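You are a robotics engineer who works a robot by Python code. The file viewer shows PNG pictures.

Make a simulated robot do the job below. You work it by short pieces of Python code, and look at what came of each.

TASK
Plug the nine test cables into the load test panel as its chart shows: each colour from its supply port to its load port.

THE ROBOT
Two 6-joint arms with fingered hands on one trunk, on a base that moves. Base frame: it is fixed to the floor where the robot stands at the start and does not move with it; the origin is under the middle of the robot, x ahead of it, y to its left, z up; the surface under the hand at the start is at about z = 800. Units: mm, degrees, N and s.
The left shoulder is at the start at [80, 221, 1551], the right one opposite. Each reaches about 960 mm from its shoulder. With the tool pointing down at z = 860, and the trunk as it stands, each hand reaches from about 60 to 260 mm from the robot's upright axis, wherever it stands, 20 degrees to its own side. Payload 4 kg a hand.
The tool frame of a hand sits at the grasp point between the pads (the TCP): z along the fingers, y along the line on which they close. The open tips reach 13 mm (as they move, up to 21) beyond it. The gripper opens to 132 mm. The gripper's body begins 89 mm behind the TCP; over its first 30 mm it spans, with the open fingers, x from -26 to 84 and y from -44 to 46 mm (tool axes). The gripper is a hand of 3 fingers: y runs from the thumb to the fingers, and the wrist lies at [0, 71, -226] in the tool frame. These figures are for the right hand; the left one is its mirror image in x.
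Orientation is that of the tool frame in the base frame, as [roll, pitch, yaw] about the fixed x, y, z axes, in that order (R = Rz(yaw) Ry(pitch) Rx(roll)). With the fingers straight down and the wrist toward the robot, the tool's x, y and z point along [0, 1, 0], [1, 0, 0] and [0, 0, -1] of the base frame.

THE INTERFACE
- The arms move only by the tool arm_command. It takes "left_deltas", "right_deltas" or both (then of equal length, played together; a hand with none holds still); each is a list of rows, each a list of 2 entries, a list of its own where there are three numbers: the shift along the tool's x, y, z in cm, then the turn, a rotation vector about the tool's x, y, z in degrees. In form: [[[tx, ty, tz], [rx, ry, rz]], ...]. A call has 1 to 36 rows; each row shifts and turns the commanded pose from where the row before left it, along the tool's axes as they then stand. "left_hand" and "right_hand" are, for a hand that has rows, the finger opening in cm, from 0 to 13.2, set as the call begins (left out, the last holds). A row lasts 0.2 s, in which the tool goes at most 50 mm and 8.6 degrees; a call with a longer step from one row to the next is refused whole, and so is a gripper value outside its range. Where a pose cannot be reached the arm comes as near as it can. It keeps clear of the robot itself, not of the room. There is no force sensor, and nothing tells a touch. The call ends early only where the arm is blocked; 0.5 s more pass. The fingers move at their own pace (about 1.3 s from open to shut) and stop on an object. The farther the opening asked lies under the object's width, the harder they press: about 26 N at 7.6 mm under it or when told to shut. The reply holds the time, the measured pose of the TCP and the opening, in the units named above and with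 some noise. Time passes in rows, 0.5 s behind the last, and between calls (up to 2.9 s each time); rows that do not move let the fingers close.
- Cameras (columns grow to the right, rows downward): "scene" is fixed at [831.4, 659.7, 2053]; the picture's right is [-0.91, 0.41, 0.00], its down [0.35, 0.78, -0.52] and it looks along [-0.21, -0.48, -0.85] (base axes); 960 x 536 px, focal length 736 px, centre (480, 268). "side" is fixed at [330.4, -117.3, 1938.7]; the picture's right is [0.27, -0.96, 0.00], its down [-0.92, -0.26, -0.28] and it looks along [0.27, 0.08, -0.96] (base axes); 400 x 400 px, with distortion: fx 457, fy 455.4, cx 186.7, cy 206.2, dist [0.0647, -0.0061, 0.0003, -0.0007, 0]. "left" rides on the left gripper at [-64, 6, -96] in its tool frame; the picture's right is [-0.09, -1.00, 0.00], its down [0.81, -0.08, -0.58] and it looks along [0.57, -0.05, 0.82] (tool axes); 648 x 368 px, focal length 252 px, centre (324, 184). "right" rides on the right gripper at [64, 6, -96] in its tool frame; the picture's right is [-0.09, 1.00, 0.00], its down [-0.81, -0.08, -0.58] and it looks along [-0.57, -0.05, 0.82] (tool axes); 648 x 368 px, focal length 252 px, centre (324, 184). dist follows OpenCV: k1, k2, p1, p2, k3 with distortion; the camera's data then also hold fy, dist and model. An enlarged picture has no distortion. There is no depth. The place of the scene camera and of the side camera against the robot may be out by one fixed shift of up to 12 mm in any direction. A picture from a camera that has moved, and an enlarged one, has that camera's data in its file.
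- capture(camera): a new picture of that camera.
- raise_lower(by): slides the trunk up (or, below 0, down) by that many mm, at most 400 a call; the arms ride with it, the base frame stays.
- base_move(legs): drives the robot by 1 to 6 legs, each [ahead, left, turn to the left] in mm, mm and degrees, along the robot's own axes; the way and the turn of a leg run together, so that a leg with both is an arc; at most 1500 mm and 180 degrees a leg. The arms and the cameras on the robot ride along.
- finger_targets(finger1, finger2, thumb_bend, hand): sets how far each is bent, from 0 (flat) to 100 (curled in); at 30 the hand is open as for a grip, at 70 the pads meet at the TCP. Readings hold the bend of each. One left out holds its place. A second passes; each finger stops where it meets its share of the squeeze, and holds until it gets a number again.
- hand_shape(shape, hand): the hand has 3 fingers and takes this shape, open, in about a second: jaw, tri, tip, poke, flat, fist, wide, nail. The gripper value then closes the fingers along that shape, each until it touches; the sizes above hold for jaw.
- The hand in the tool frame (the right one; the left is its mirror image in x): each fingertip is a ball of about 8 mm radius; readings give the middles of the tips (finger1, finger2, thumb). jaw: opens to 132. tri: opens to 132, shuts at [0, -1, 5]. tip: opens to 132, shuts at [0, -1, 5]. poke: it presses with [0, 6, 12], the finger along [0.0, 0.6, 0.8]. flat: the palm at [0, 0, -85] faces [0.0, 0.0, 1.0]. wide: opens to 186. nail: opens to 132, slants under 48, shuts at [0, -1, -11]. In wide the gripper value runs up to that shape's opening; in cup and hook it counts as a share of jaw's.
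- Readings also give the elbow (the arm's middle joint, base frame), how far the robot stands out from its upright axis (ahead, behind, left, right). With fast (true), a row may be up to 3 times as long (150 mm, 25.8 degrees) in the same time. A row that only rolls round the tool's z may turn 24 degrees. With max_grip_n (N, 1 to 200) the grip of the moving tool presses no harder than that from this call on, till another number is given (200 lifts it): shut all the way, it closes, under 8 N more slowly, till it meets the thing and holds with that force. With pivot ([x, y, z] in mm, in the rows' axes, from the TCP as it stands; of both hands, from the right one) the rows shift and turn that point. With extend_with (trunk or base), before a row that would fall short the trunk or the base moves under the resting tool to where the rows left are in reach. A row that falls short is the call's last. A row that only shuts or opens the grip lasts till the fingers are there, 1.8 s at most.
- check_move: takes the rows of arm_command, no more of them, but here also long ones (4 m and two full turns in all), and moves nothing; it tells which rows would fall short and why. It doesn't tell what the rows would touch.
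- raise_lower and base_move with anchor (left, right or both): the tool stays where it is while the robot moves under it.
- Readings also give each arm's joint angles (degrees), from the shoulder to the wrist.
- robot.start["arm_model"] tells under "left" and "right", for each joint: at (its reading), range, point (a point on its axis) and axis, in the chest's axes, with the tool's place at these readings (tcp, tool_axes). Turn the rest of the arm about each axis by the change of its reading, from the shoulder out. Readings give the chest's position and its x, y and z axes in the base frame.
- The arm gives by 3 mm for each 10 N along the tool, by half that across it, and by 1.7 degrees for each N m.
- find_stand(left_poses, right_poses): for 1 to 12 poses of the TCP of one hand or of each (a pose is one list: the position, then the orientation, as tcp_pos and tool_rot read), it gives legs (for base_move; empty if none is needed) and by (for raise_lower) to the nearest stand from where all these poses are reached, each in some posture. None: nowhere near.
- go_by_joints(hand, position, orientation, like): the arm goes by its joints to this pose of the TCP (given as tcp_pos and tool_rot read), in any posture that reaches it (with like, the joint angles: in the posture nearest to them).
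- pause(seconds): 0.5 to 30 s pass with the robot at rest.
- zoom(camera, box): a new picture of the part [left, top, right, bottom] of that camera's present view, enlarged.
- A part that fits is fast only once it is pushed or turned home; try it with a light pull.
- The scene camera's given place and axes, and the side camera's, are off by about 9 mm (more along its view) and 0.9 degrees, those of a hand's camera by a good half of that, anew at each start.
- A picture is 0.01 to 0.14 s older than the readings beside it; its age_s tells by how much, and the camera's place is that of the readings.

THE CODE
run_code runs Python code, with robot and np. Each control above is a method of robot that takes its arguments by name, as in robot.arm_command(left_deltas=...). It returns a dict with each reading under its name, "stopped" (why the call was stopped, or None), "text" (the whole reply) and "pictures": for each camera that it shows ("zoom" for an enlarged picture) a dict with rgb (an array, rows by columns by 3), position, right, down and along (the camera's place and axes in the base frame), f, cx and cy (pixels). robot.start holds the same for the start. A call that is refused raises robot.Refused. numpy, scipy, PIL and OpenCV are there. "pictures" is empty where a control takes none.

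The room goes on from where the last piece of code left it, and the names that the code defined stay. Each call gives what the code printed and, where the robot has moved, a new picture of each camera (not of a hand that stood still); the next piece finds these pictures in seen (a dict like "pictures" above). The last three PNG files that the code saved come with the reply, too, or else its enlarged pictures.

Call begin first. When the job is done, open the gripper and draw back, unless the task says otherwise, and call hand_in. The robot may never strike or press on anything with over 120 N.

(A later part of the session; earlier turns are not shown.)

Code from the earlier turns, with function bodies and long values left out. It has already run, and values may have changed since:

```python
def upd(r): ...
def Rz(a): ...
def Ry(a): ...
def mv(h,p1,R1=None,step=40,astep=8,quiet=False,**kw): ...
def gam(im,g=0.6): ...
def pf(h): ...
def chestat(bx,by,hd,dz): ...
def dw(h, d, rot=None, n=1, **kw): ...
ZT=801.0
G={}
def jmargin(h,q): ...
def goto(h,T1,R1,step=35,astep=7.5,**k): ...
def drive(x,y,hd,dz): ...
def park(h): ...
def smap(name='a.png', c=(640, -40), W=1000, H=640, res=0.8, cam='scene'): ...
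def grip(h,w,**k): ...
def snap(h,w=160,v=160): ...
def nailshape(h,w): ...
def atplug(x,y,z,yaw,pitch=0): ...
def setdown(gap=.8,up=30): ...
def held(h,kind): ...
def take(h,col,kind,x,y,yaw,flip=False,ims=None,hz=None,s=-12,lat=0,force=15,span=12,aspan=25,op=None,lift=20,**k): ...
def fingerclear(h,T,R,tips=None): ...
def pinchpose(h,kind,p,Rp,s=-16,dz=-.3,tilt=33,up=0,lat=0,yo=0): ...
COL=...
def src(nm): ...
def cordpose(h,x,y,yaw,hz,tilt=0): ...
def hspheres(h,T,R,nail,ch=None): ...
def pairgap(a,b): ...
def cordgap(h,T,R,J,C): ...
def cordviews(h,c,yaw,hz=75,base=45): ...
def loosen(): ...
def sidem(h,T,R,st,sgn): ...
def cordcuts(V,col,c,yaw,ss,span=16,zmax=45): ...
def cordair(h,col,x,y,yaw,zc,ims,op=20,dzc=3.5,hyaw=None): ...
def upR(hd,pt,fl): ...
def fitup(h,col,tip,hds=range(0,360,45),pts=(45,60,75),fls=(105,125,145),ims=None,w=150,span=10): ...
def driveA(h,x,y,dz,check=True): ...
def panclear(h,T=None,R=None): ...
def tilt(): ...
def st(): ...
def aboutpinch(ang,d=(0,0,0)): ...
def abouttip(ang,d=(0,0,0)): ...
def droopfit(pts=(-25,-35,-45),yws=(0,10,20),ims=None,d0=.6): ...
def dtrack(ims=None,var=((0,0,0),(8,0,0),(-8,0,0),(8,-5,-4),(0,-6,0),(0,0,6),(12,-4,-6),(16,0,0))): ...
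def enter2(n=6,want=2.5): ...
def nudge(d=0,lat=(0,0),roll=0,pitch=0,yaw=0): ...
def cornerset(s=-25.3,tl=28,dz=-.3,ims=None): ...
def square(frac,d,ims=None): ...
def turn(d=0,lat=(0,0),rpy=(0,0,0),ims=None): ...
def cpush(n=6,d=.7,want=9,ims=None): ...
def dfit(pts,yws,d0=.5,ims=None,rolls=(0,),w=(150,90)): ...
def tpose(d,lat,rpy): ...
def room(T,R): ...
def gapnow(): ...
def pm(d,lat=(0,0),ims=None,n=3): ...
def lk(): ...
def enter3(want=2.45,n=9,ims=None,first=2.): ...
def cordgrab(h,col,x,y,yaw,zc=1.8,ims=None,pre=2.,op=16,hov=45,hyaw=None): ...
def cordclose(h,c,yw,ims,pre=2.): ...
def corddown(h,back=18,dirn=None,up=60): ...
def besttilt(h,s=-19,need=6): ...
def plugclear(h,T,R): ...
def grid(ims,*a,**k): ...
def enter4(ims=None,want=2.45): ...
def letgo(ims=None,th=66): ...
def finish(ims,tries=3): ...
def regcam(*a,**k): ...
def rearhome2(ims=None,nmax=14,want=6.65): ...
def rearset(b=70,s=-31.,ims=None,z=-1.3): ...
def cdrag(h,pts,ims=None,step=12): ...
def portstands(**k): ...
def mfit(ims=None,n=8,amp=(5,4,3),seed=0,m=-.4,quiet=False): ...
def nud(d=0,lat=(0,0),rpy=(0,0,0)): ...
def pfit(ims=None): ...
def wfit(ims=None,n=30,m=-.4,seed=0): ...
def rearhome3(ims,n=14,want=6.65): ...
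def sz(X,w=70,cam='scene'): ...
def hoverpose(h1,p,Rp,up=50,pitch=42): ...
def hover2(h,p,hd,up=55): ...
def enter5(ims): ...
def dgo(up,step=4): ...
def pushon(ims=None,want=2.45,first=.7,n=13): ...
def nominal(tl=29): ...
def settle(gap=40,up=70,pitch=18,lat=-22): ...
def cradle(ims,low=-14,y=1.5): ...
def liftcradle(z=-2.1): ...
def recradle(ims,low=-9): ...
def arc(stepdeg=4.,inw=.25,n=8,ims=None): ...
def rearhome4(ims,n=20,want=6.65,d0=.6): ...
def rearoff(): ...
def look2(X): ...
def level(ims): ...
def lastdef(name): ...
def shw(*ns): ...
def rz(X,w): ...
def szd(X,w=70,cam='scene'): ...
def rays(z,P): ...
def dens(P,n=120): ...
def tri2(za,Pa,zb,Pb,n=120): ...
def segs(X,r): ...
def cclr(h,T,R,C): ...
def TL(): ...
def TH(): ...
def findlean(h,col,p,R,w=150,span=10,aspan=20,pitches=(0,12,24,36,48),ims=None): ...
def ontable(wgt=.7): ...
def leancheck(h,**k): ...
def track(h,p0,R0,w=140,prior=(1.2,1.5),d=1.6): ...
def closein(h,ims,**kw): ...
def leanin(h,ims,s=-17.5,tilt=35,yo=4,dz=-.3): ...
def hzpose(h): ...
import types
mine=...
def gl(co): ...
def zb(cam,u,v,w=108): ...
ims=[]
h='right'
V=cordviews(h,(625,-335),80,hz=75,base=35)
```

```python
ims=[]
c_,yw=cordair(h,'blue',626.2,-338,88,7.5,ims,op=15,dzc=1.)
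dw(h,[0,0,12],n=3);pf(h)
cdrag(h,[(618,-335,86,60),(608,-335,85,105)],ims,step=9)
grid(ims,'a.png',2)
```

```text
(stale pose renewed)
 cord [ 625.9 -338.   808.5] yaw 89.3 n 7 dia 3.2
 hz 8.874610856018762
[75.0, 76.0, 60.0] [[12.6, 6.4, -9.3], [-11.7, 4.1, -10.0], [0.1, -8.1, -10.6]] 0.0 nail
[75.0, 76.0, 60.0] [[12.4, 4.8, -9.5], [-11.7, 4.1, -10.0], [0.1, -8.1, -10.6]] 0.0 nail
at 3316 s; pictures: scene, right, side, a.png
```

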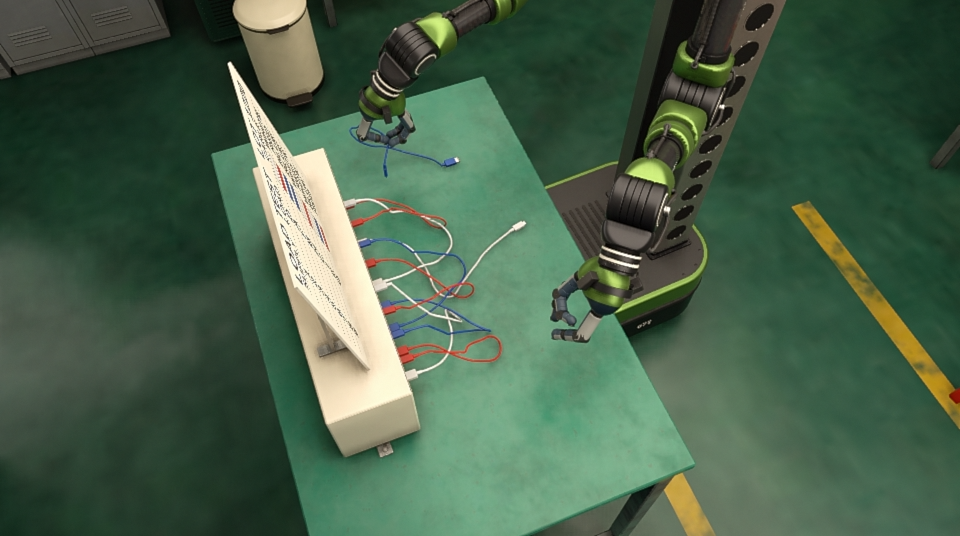

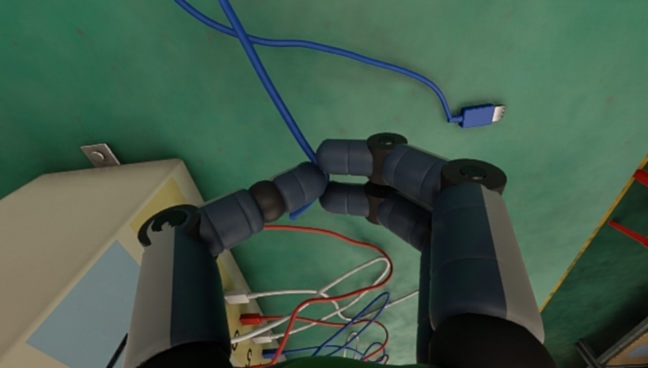

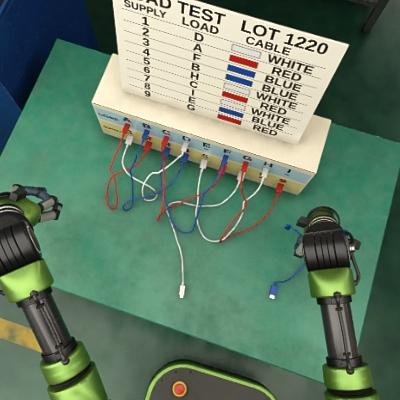

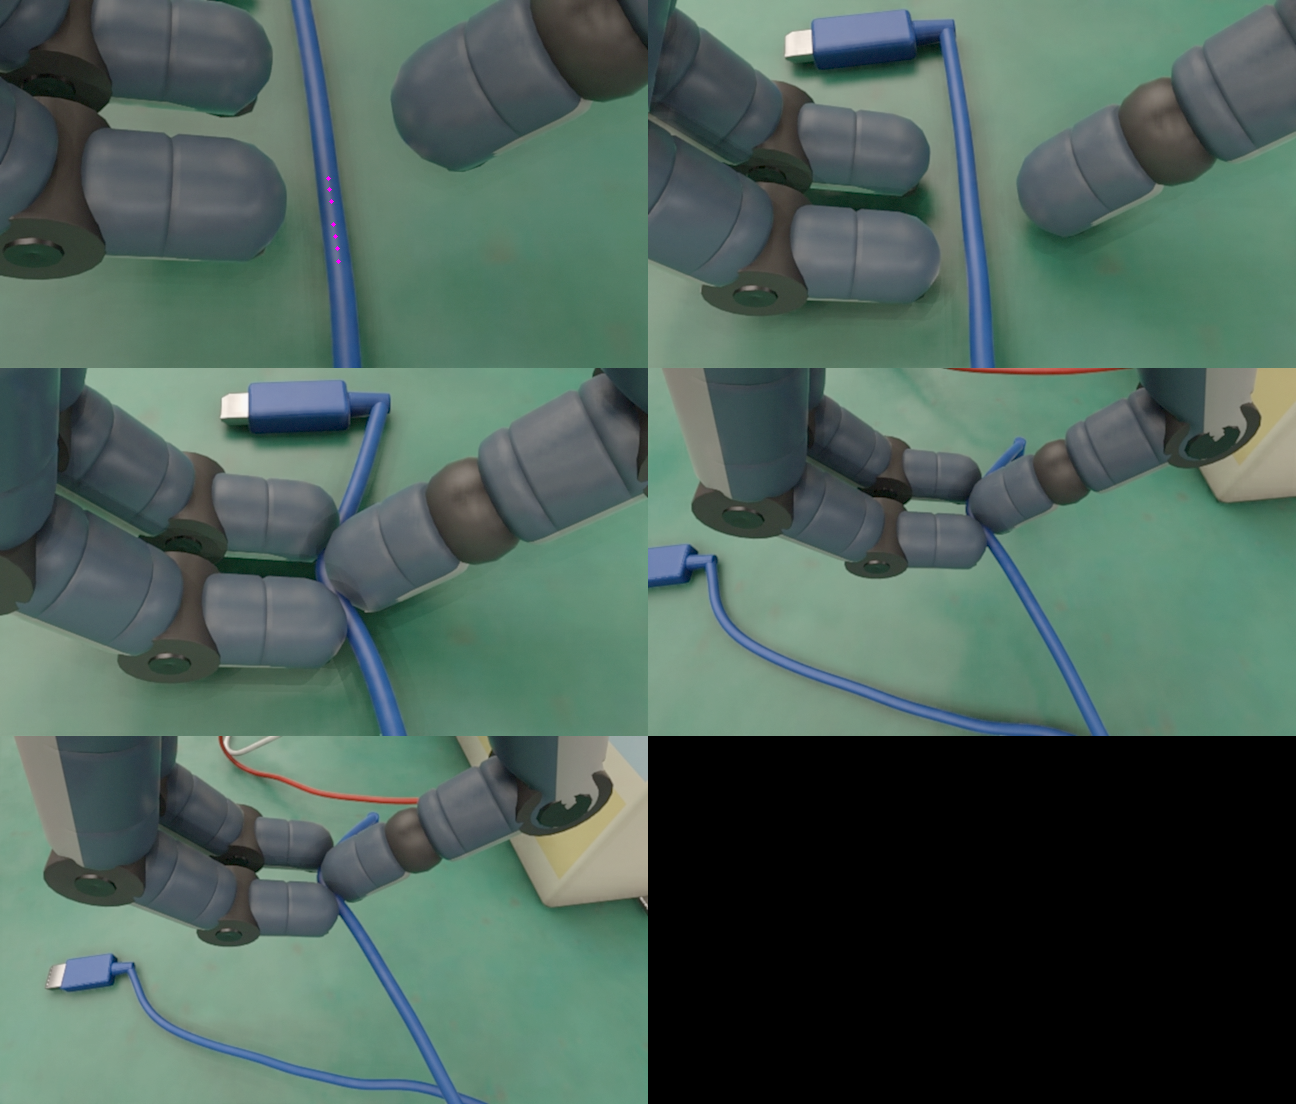

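```python
ims=[]
cdrag(h,[(555,-365,92,105),(505,-405,97,100)],step=10);ims.append(sz([560,-390,830],100,'scene'))
cdrag(h,[(480,-445,98,90)],step=10);ims.append(sz([560,-390,830],100,'scene'))
grid(ims,'a.png',2)
```

```text
!! None ['right hand out of reach, approached as far as the arm can: row 3 (row 3: joint 6 at its end (1 is at the shoulder); short by 6.0 mm and 1.0 degrees)']
Traceback (most recent call last):
  File "code529", line 3, in <module>
    cdrag(h,[(480,-445,98,90)],step=10);ims.append(sz([560,-390,830],100,'scene'))
    ~~~~~^^^^^^^^^^^^^^^^^^^^^^^^^^^^^^
  File "code398", line 4, in cdrag
    if r['stopped'] or shortfall(r): raise RuntimeError('short')
                                     ^^^^^^^^^^^^^^^^^^^^^^^^^^^
RuntimeError: short
at 3321 s; pictures: scene, right, side, 16111_zoom.png
```

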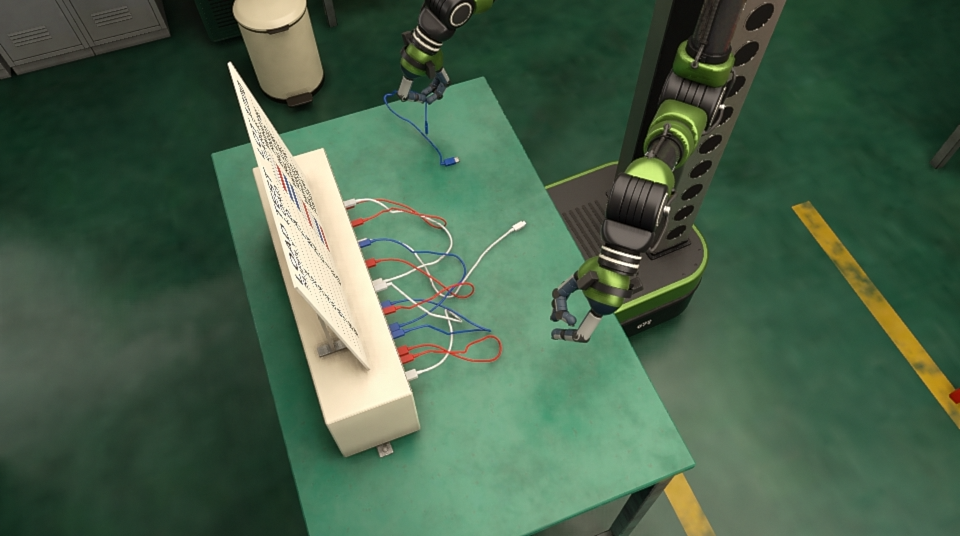

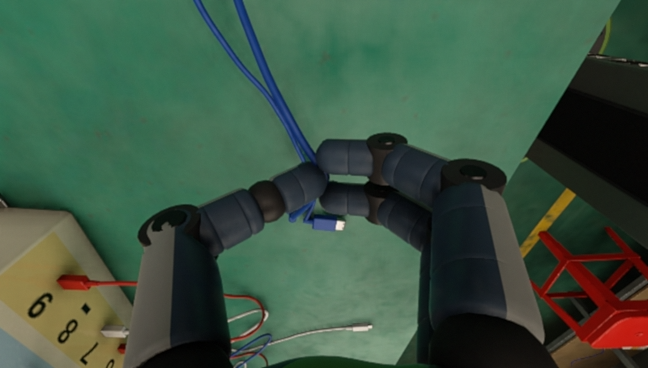

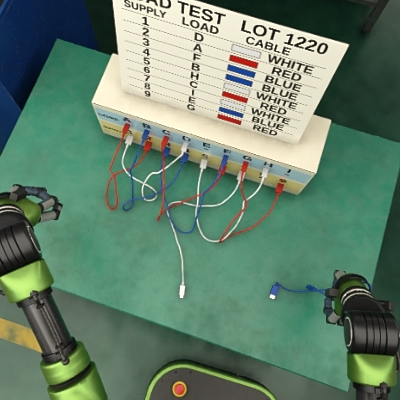

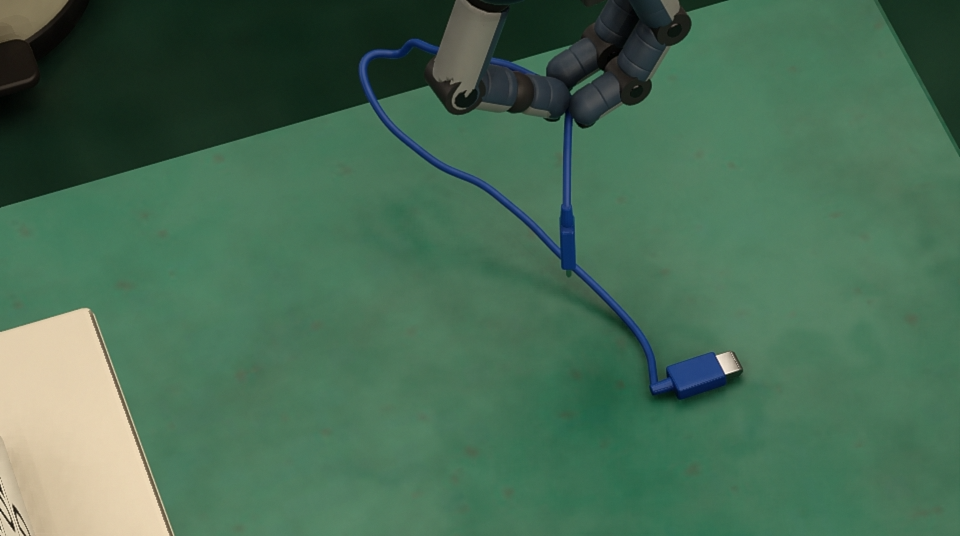

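```python
ims=[]
print(hzpose(h))
cdrag(h,[(450,-395,92,92),(395,-350,85,80)],step=10);ims.append(sz([480,-380,830],100,'scene'))
cdrag(h,[(392,-350,85,58),(408,-350,85,44),(420,-350,85,28)],step=5);ims.append(sz([480,-380,830],100,'scene'))
grid(ims,'a.png',2)
```

```text
[ 492.7 -424.3   94.5]
at 3329 s; pictures: scene, right, side, a.png
```

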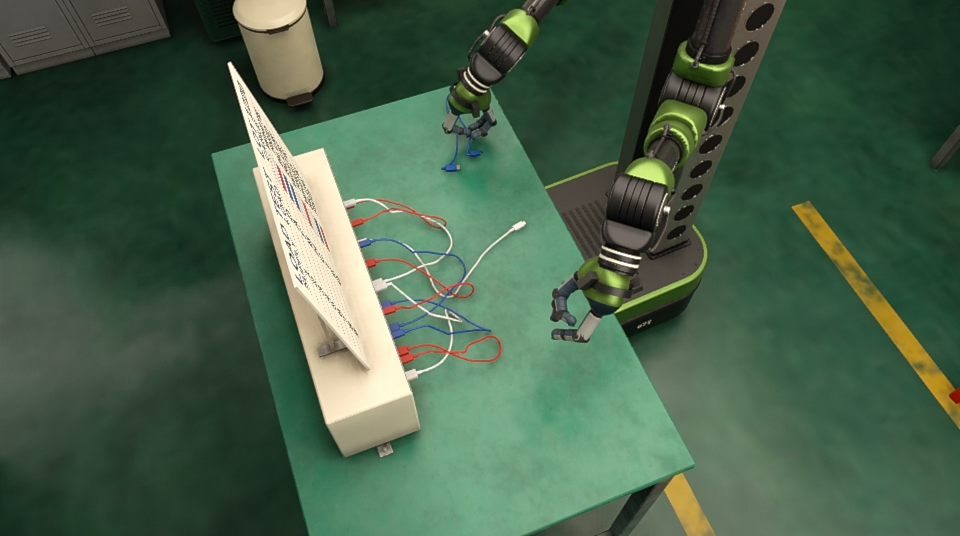

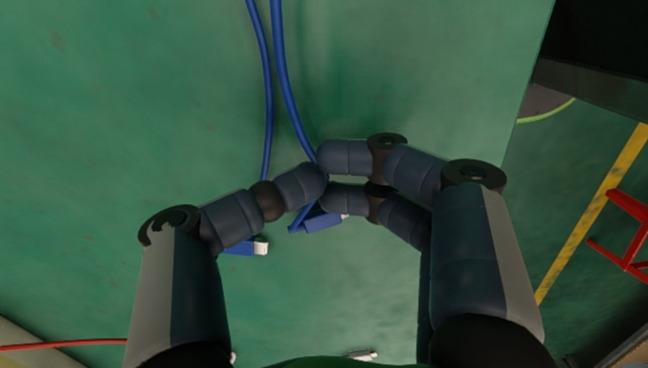

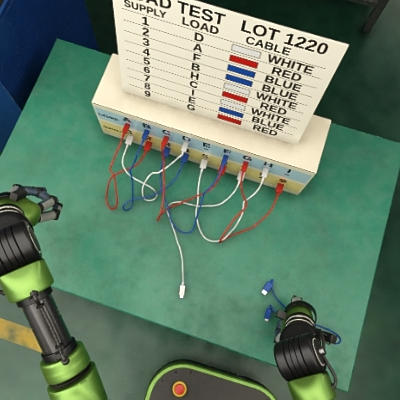

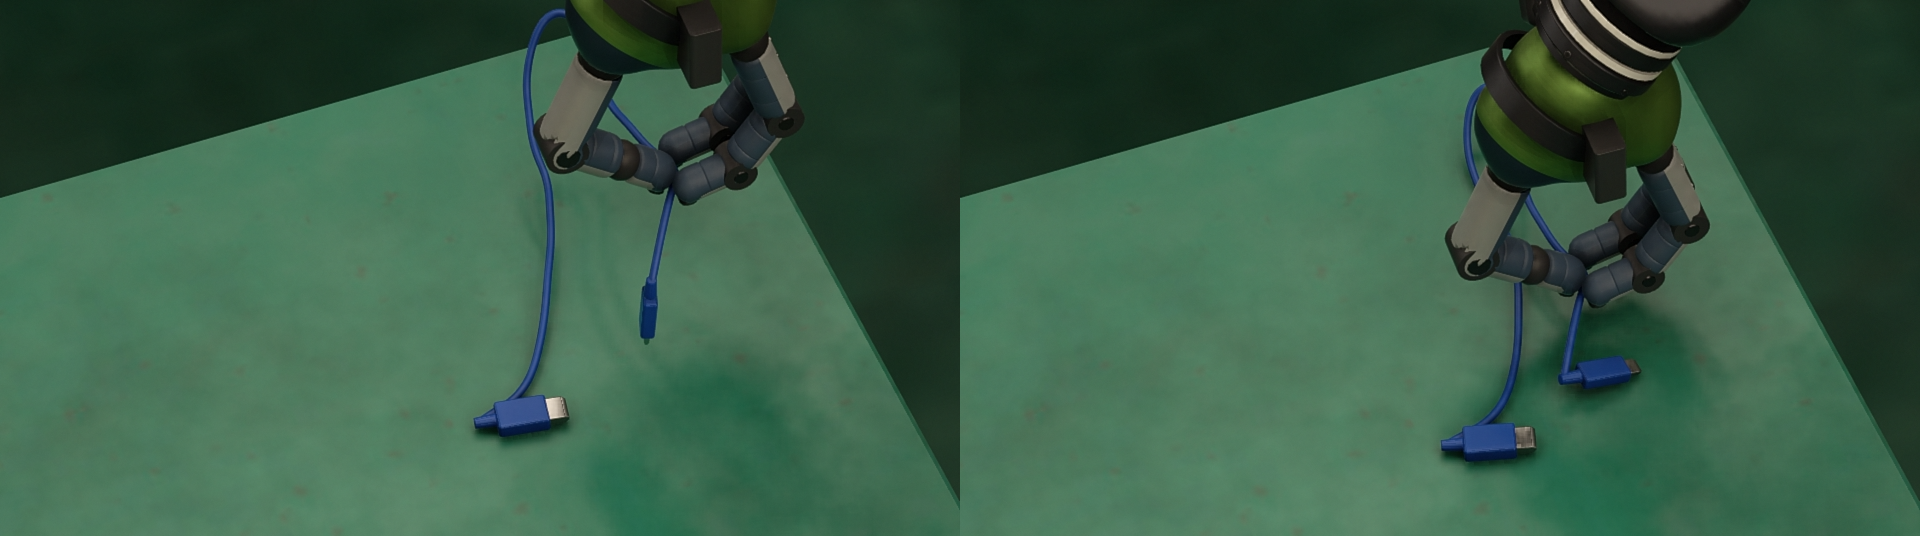

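```python
ims=[]
cdrag(h,[(405,-345,85,18),(395,-340,85,12)],step=5)
grip(h,26,max_grip_n=200);dw(h,[0,0,30],n=3);ims.append(snap(h,420,150))
dw(h,[0,-20,70],n=3)
goto(h,*cordpose(h,560,-470,60,170))
a=smap('a.png',c=(500,-330),W=560,H=420,res=0.5)
```

```text
at 3337 s; pictures: scene, right, side, a.png
```

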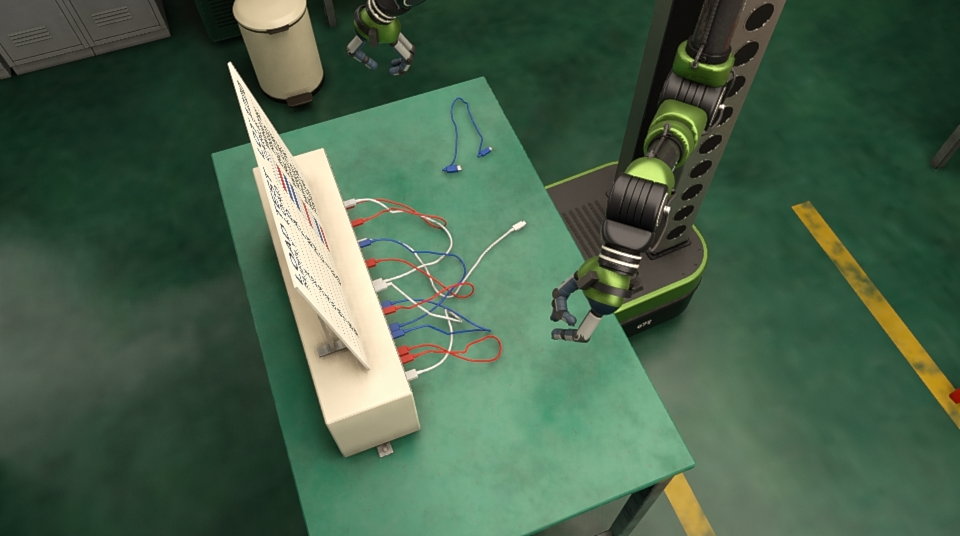

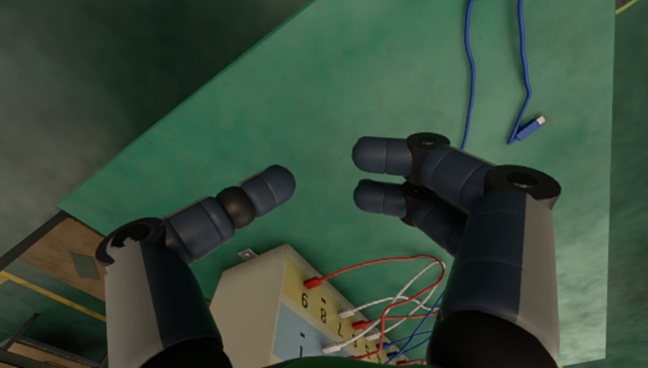

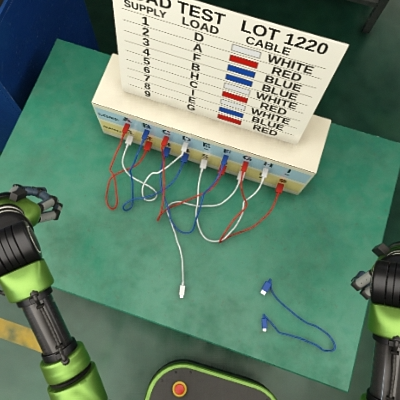

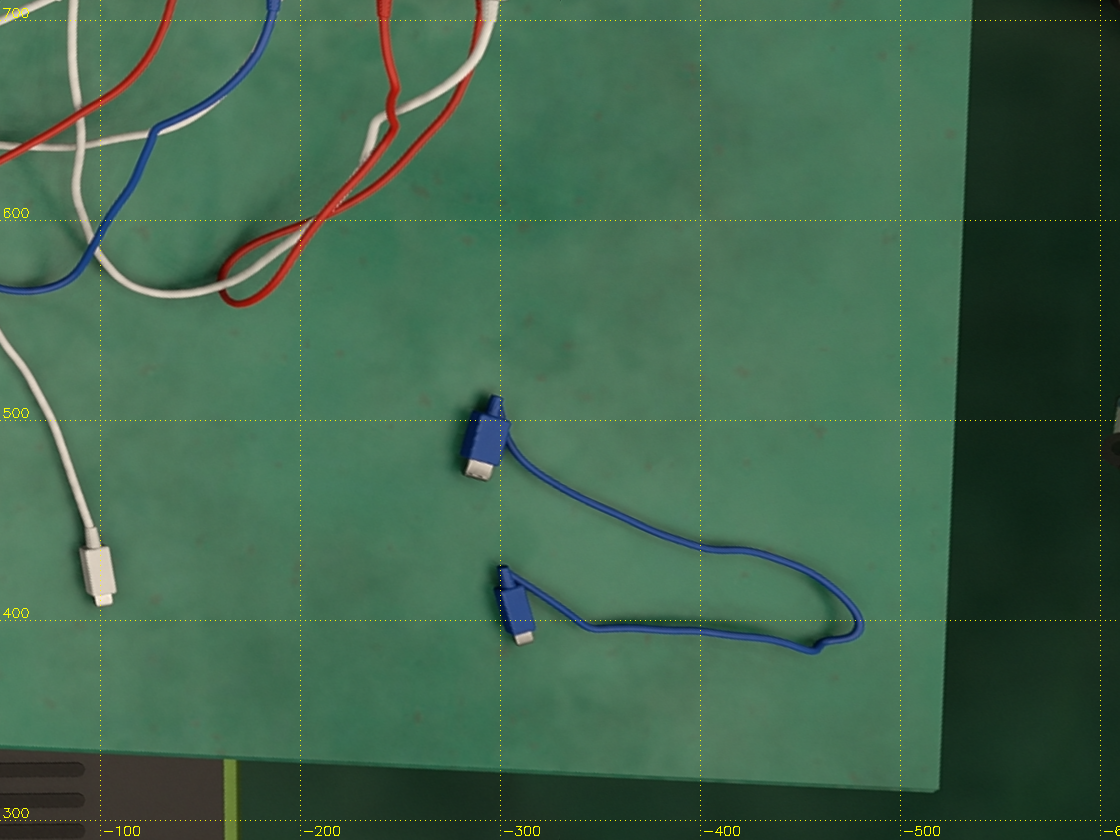

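```python
def cfgtest(J,hd,cdir,dist,yaw2,st_,tilt=40,pitch=42,rise=30):
    ch=chestat(*st_);Rp=Rz(hd)@Ry(pitch);Jp=np.array([J[0],J[1],ZT+1.9+45*np.sin(np.radians(pitch))]);p=Jp+Rp@[36,0,0]
    T1,R1=pinchpose('left','A',p,Rp,s=-17.5,tilt=tilt,yo=-4);c=Jp-Rz(cdir)@[dist,0,0];T2,R2=cordpose('right',c[0],c[1],yaw2,Jp[2]-ZT+rise)
    a=hspheres('left',T1,R1,False,ch);b=hspheres('right',T2,R2,True,ch)
    if a is None or b is None: return None
    return pairgap(a,b),cordgap('left',T1,R1,Jp,T2+R2@[-12,0,-2]),round(jmargin('left',a[2])),round(jmargin('right',b[2])),round(fingerclear('left',T1,R1).min(),1)
st_=(0,-330,0,-100)
for hd,cdir,dist,y2 in[(150,70,100,92),(150,70,130,92),(140,75,110,92),(135,80,110,92),(175,135,80,170),(175,135,95,170),(165,120,90,150),(160,110,95,140)]:
    print(hd,cdir,dist,y2,cfgtest((510,-290),hd,cdir,dist,y2,st_))
print([(yw,round(sidem('left',*cordpose('left',455,-357,yw,10),st_,0)),round(sidem('left',*cordpose('left',570,-360,yw,10),st_,0))) for yw in range(40,380,20)])
print([(yw,round(sidem('right',*cordpose('right',455,-357,yw,10),st_,0)),round(sidem('right',*cordpose('right',570,-360,yw,10),st_,0))) for yw in range(40,380,20)])
```

```text
150 70 100 92 ((22, (12, 5)), 4, 25, 21, np.float64(8.0))
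150 70 130 92 ((51, (12, 5)), 4, 25, 17, np.float64(8.0))
140 75 110 92 ((39, (12, 5)), 12, 19, 18, np.float64(8.0))
135 80 110 92 ((43, (12, 6)), 15, 16, 17, np.float64(8.0))
175 135 80 170 ((12, (19, 13)), 16, 43, 40, np.float64(8.0))
175 135 95 170 ((26, (19, 12)), 16, 43, 40, np.float64(8.0))
165 120 90 150 ((28, (19, 12)), 16, 36, 42, np.float64(8.0))
160 110 95 140 ((36, (19, 12)), 16, 32, 31, np.float64(8.0))
[(40, -1, -1), (60, -1, -1), (80, -1, -1), (100, 3, -1), (120, 10, -1), (140, 20, 4), (160, 31, 19), (180, 44, 28), (200, 39, 35), (220, 18, 28), (240, -1, -1), (260, 27, 20), (280, 43, 34), (300, 39, 30), (320, 27, 22), (340, 16, 9), (360, 7, -1)]
[(40, 29, 33), (60, 42, 40), (80, 41, 33), (100, 19, 10), (120, -1, 6), (140, 27, 32), (160, 44, 40), (180, 39, 34), (200, 26, 26), (220, 15, 15), (240, 5, 1), (260, -1, -1), (280, -1, -1), (300, -1, -1), (320, -1, -1), (340, 0, -1), (360, 8, 14)]
at 3337 s; pictures: none, as the robot has not moved
```

```python
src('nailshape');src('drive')
park('right')
drive(0,-330,0,-100)
h='left'
nailshape(h,15)
V=cordviews(h,(458,-350),262,hz=75,base=35)
Pc=cordcuts(V,'blue',(458,-350),246,range(-48,72,12))
grid([gam(z['rgb'])[::-1,::-1] for z in V],'a.png',2)
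```

```text
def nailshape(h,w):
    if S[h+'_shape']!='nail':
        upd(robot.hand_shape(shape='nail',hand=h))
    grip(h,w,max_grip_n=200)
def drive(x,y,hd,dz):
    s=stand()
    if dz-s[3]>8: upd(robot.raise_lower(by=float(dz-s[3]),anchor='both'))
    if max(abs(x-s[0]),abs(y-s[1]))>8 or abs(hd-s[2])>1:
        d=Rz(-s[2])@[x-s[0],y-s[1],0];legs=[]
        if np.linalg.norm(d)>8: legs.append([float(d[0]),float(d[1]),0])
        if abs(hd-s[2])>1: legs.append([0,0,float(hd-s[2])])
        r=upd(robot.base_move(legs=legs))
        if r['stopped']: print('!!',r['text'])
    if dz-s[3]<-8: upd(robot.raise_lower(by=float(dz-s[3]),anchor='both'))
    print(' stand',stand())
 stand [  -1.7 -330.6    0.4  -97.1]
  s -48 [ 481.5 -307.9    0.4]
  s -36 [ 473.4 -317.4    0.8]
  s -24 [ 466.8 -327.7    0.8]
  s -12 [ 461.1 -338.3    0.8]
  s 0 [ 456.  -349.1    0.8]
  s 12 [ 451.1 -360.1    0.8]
at 3353 s; pictures: scene, right, left, side, a.png
```

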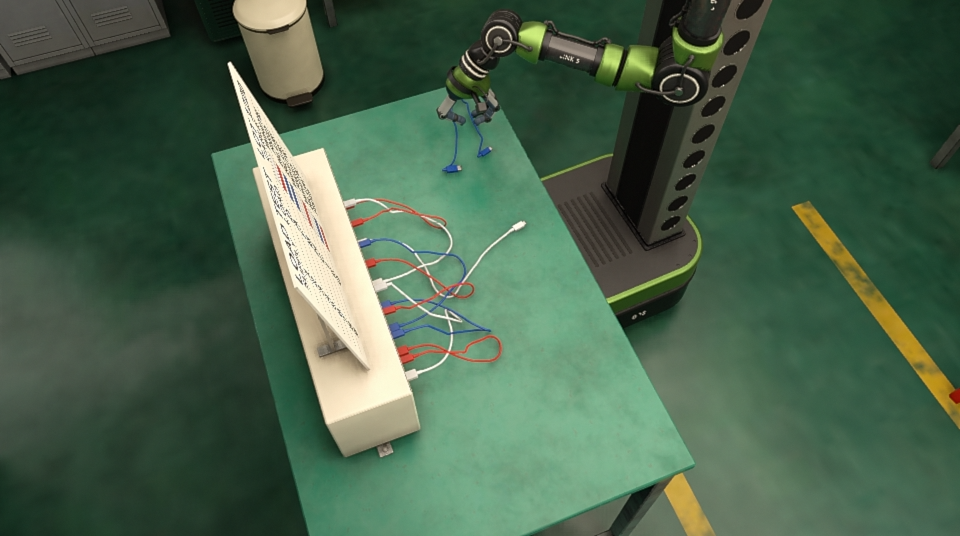

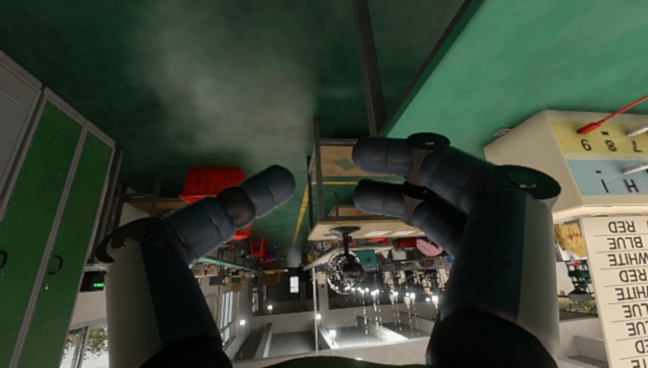

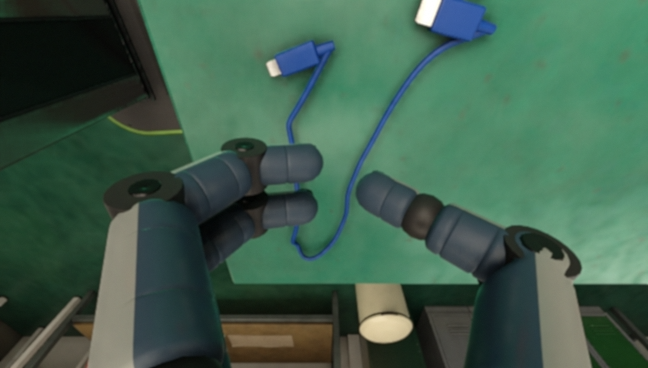

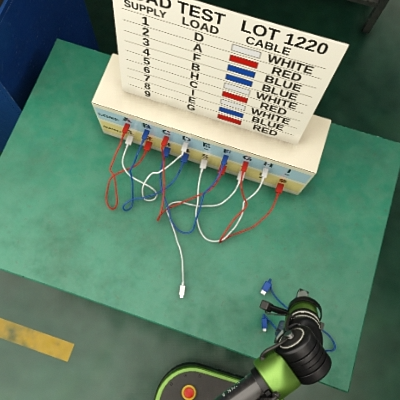

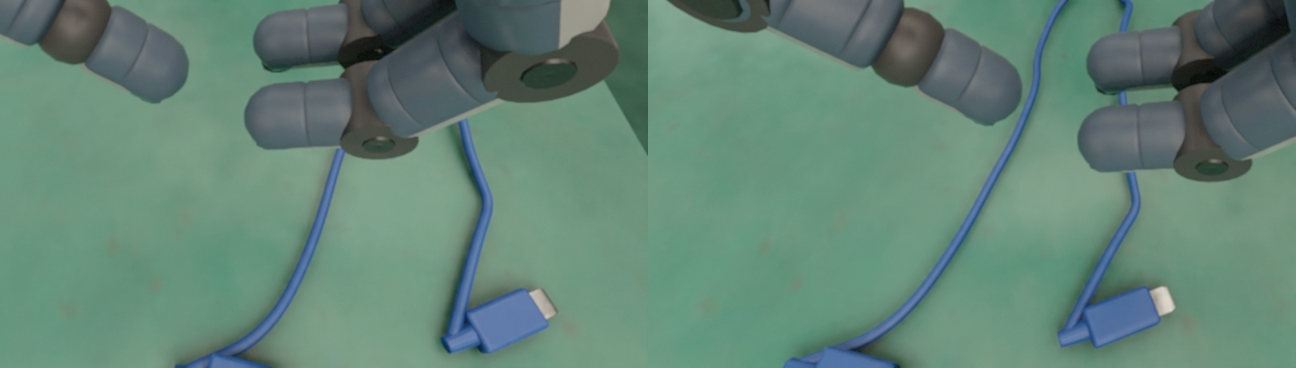

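```python
ims=[]
c_,yw=cordgrab(h,'blue',456,-349,246,1.8,ims,op=14,hyaw=255)
cdrag(h,[(485,-365,273,16),(522,-372,295,15),(557,-368,316,15),(584,-355,333,14)],step=8)
ims.append(snap(h,520,150))
grid(ims,'a.png',2)
a=smap('b.png',c=(520,-330),W=560,H=420,res=0.6)
```

```text
cord [ 455.5 -348.8  802.8] yaw 245.8 n 13 dia 3.2
 cord [ 455.  -348.5  802.8] yaw 245.6 n 15 dia 3.2
[76.0, 76.0, 61.0] [[-12.4, 3.2, -9.7], [11.9, 4.0, -9.8], [-0.3, -5.4, -11.6]] 0.0 nail
at 3370 s; pictures: scene, left, side, a.png, b.png
```

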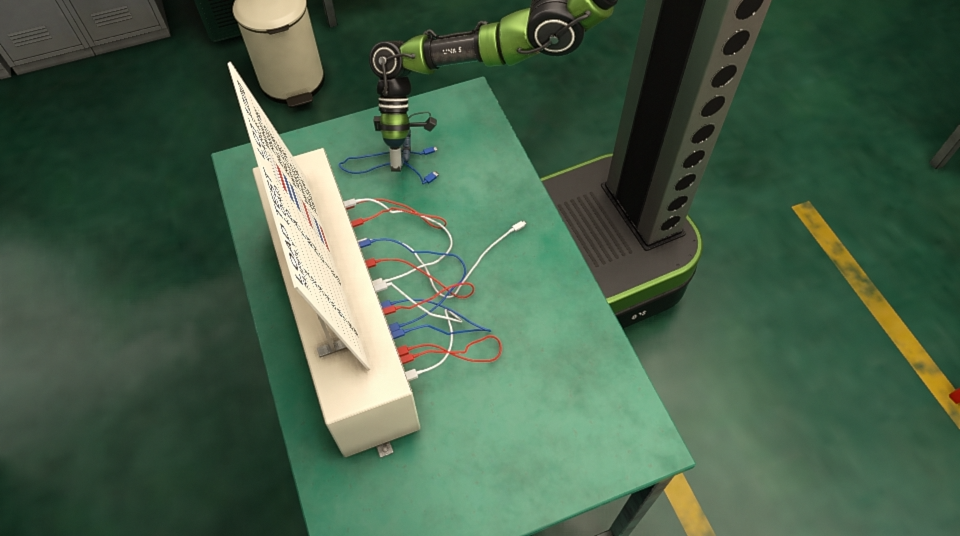

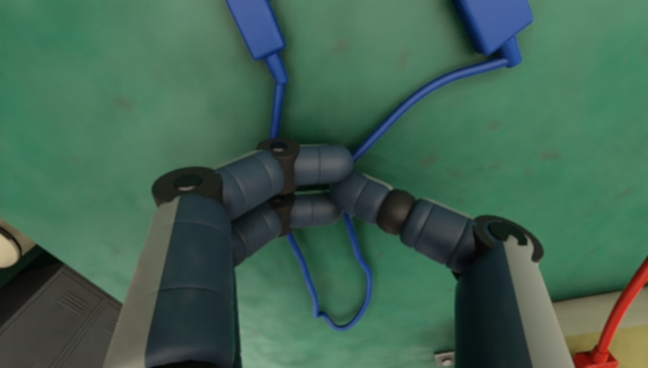

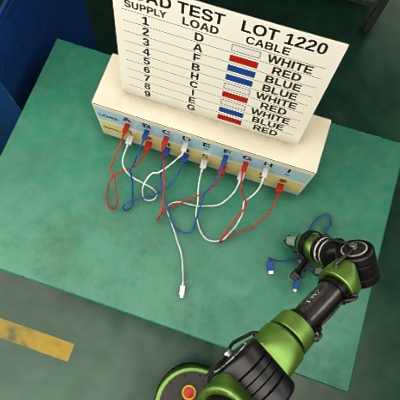

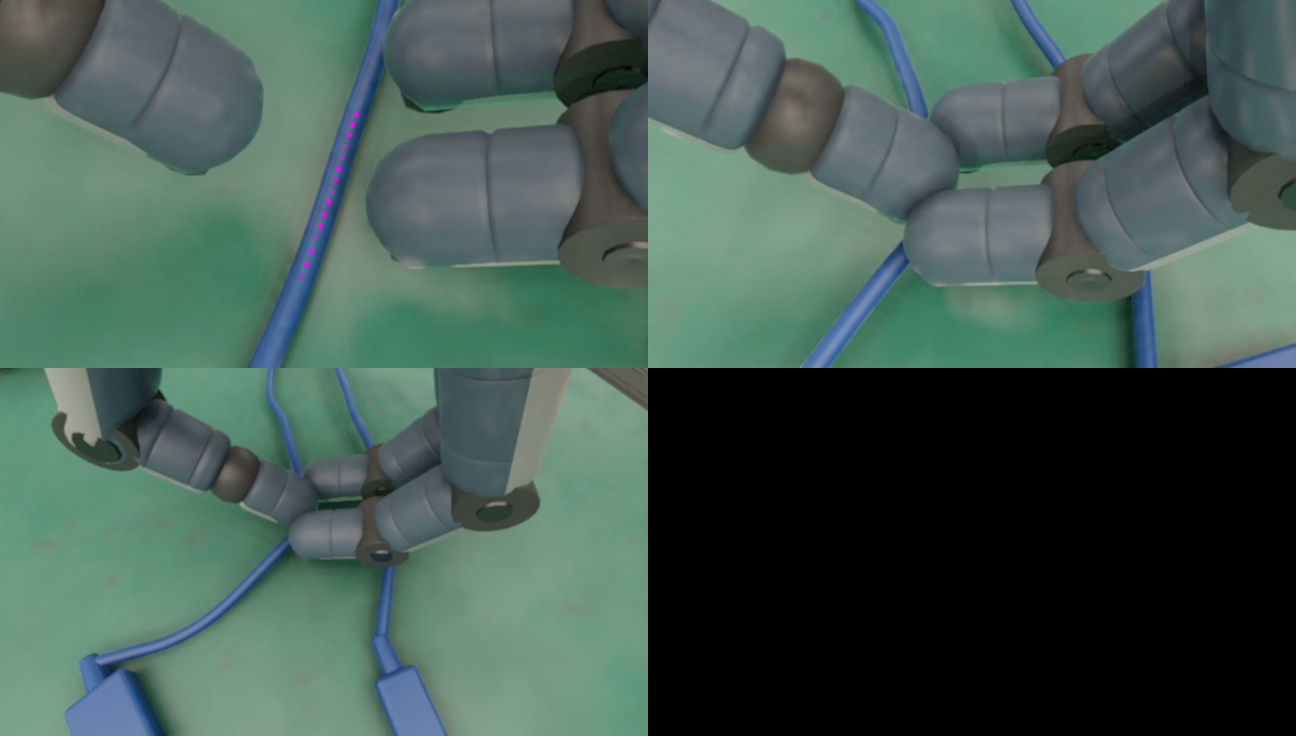

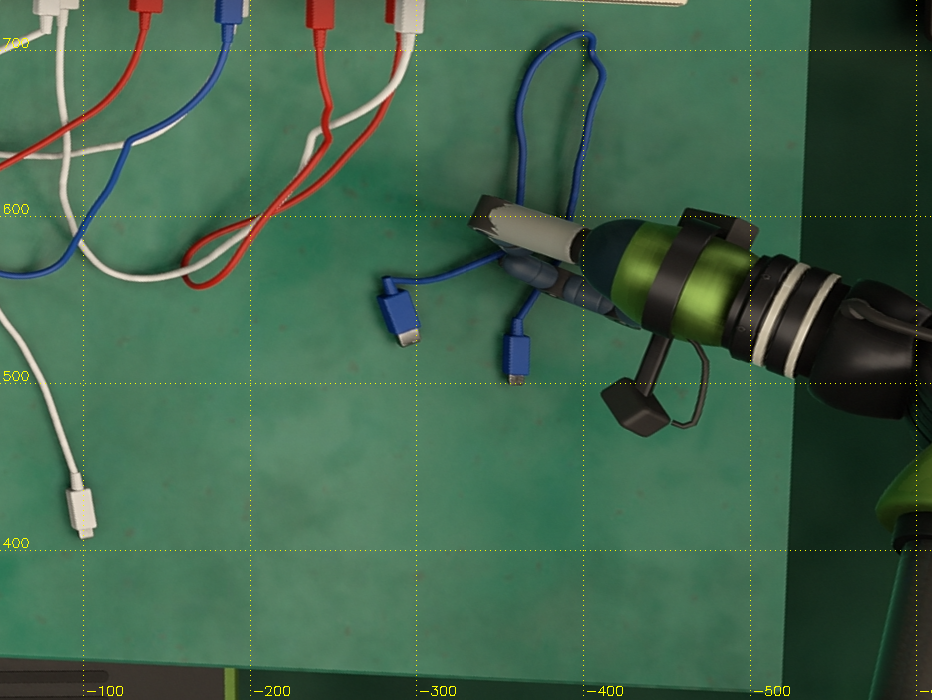

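```python
ims=[]
cdrag(h,[(590,-362,335,11.5)],step=4)
grip(h,18,max_grip_n=200);dw(h,[0,0,25],n=3);dw(h,[-10,10,50],n=3)
ims.append(snap(h,648,184))
grid(ims,'a.png',1)
a=smap('b.png',c=(560,-330),W=500,H=380,res=0.5)
```

```text
at 3374 s; pictures: scene, left, side, a.png, b.png
```

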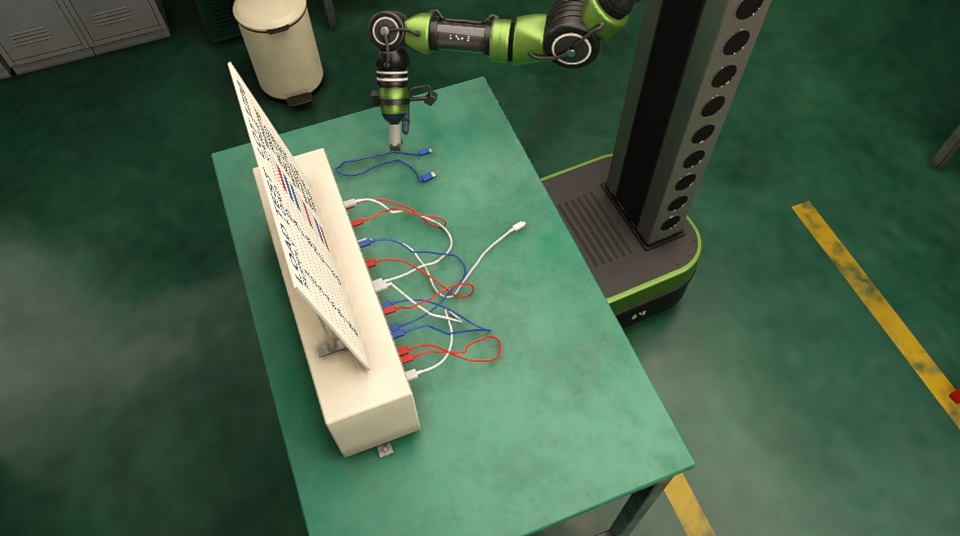

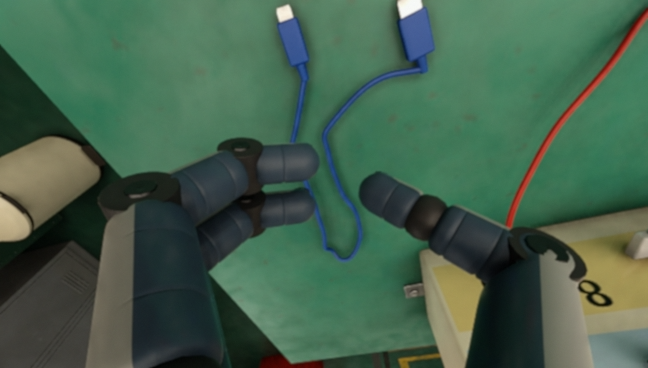

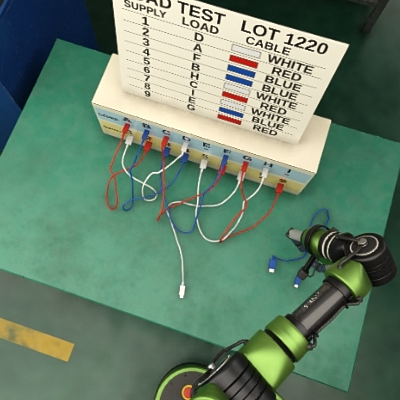

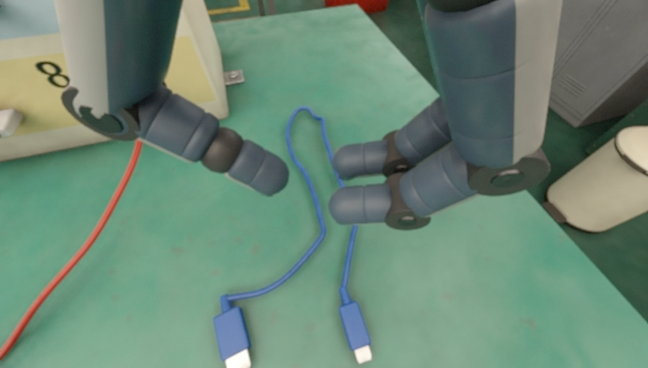

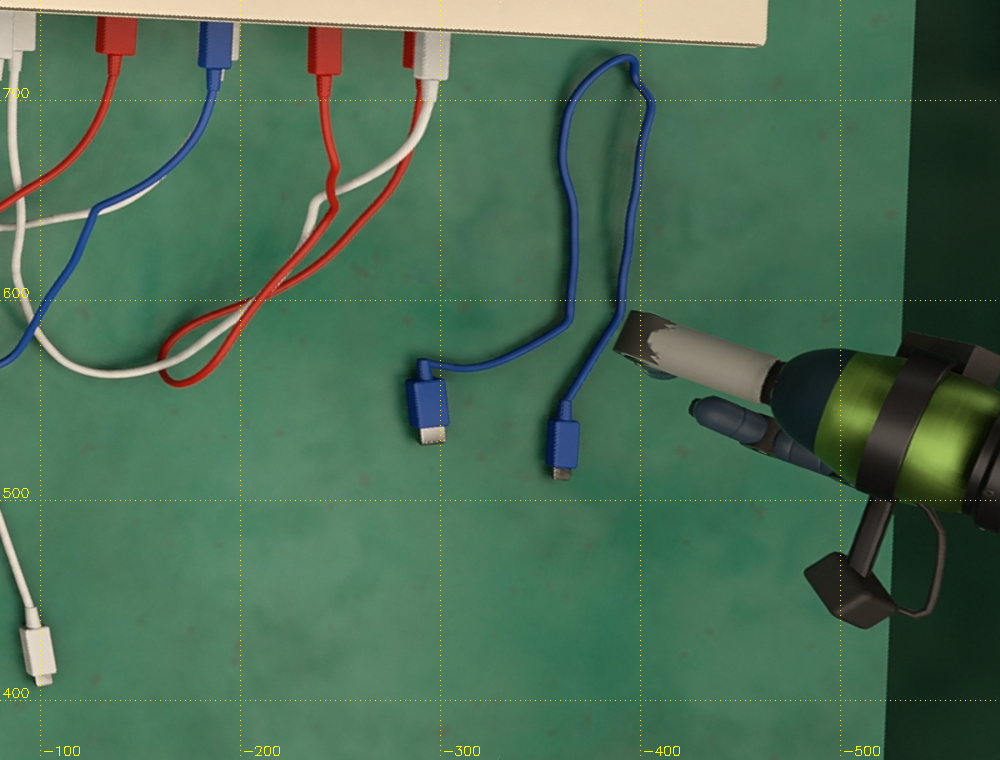

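```python
dw('left',[-20,20,50],n=3);park('left')
h='right'
ims=take(h,'blue','C',515,-361,178,False,s=-12,force=10,lift=10)
print(np.round(G['p'],1))
grid(ims,'a.png',2)
```

```text
plug [ 515.97 -358.08  804.1 ] [ -0.95   1.76 176.16] score 0.75 112 106 0.037 low -0.2
 plug [ 515.77 -357.17  804.13] [ -0.56  -0.23 176.35] score 0.00 119 96 0.035 low -0.2
 hz 12.5 width 3.9 -> 3.1
[ 515.8 -357.2  804.1]
at 3395 s; pictures: scene, right, left, side, a.png
```

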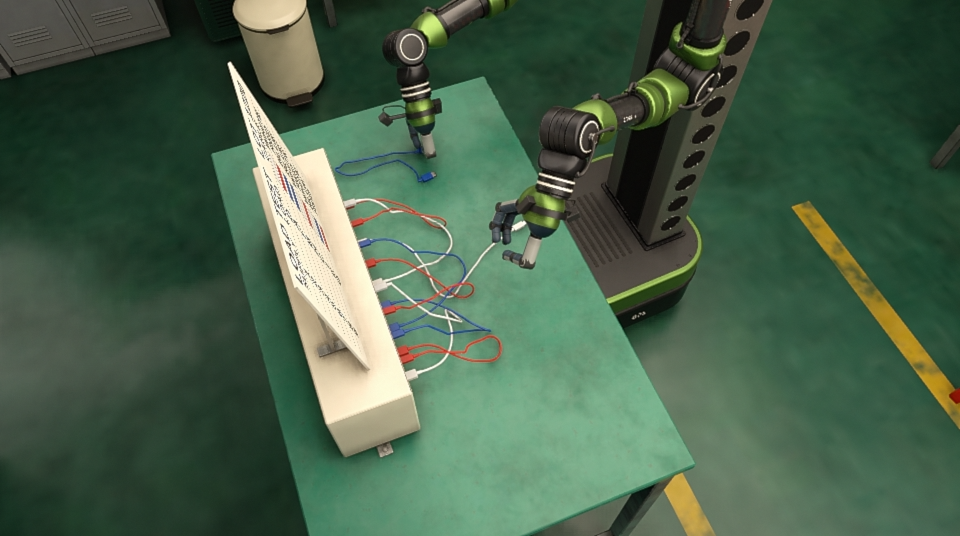

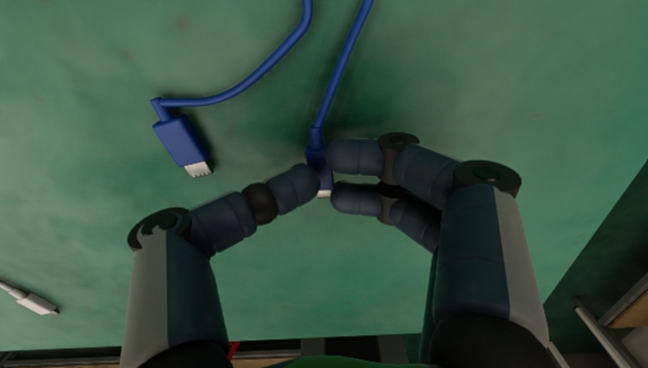

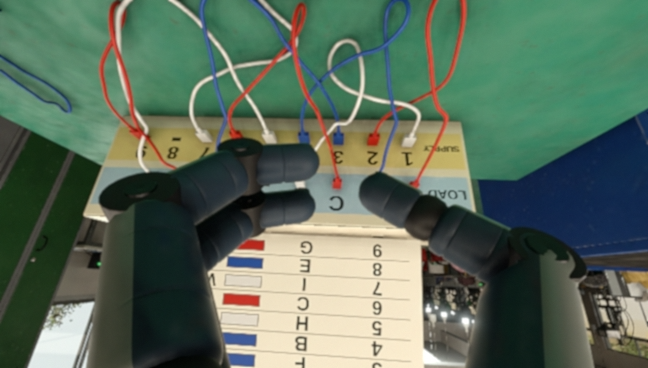

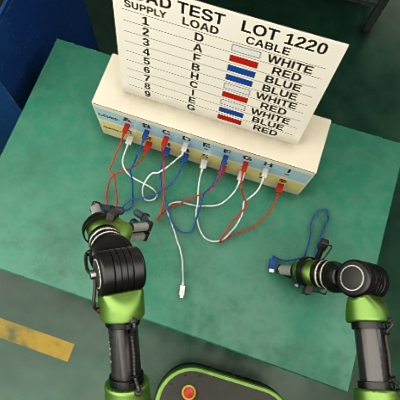

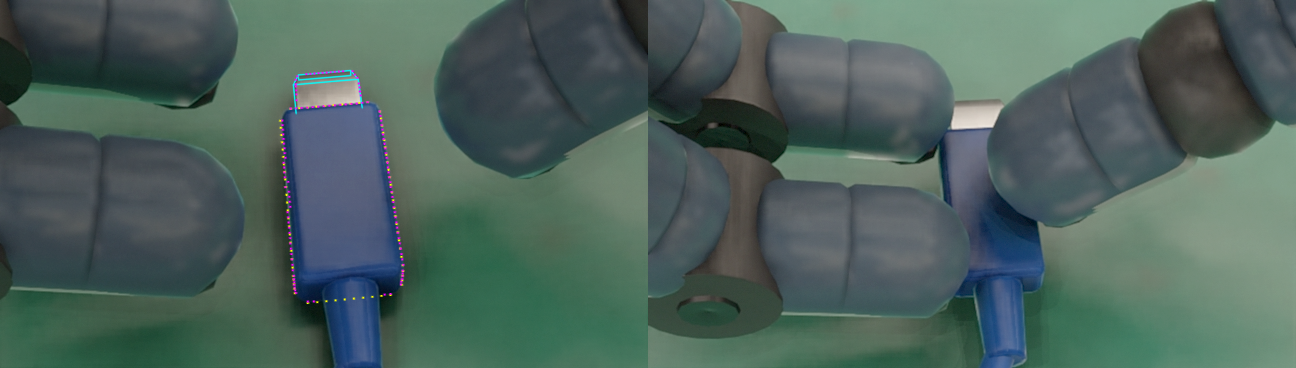

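```python
mv(h,*atplug(520,-410,ZT+3.2+5,188),step=8,quiet=True)
mv(h,*atplug(535,-468,ZT+3.2+5,200),step=8,quiet=True)
print(held(h,'C'))
setdown(gap=.4,up=40)
a=smap('b.png',c=(560,-330),W=500,H=380,res=0.5)
```

```text
3.1
at 3403 s; pictures: scene, right, side, b.png
```

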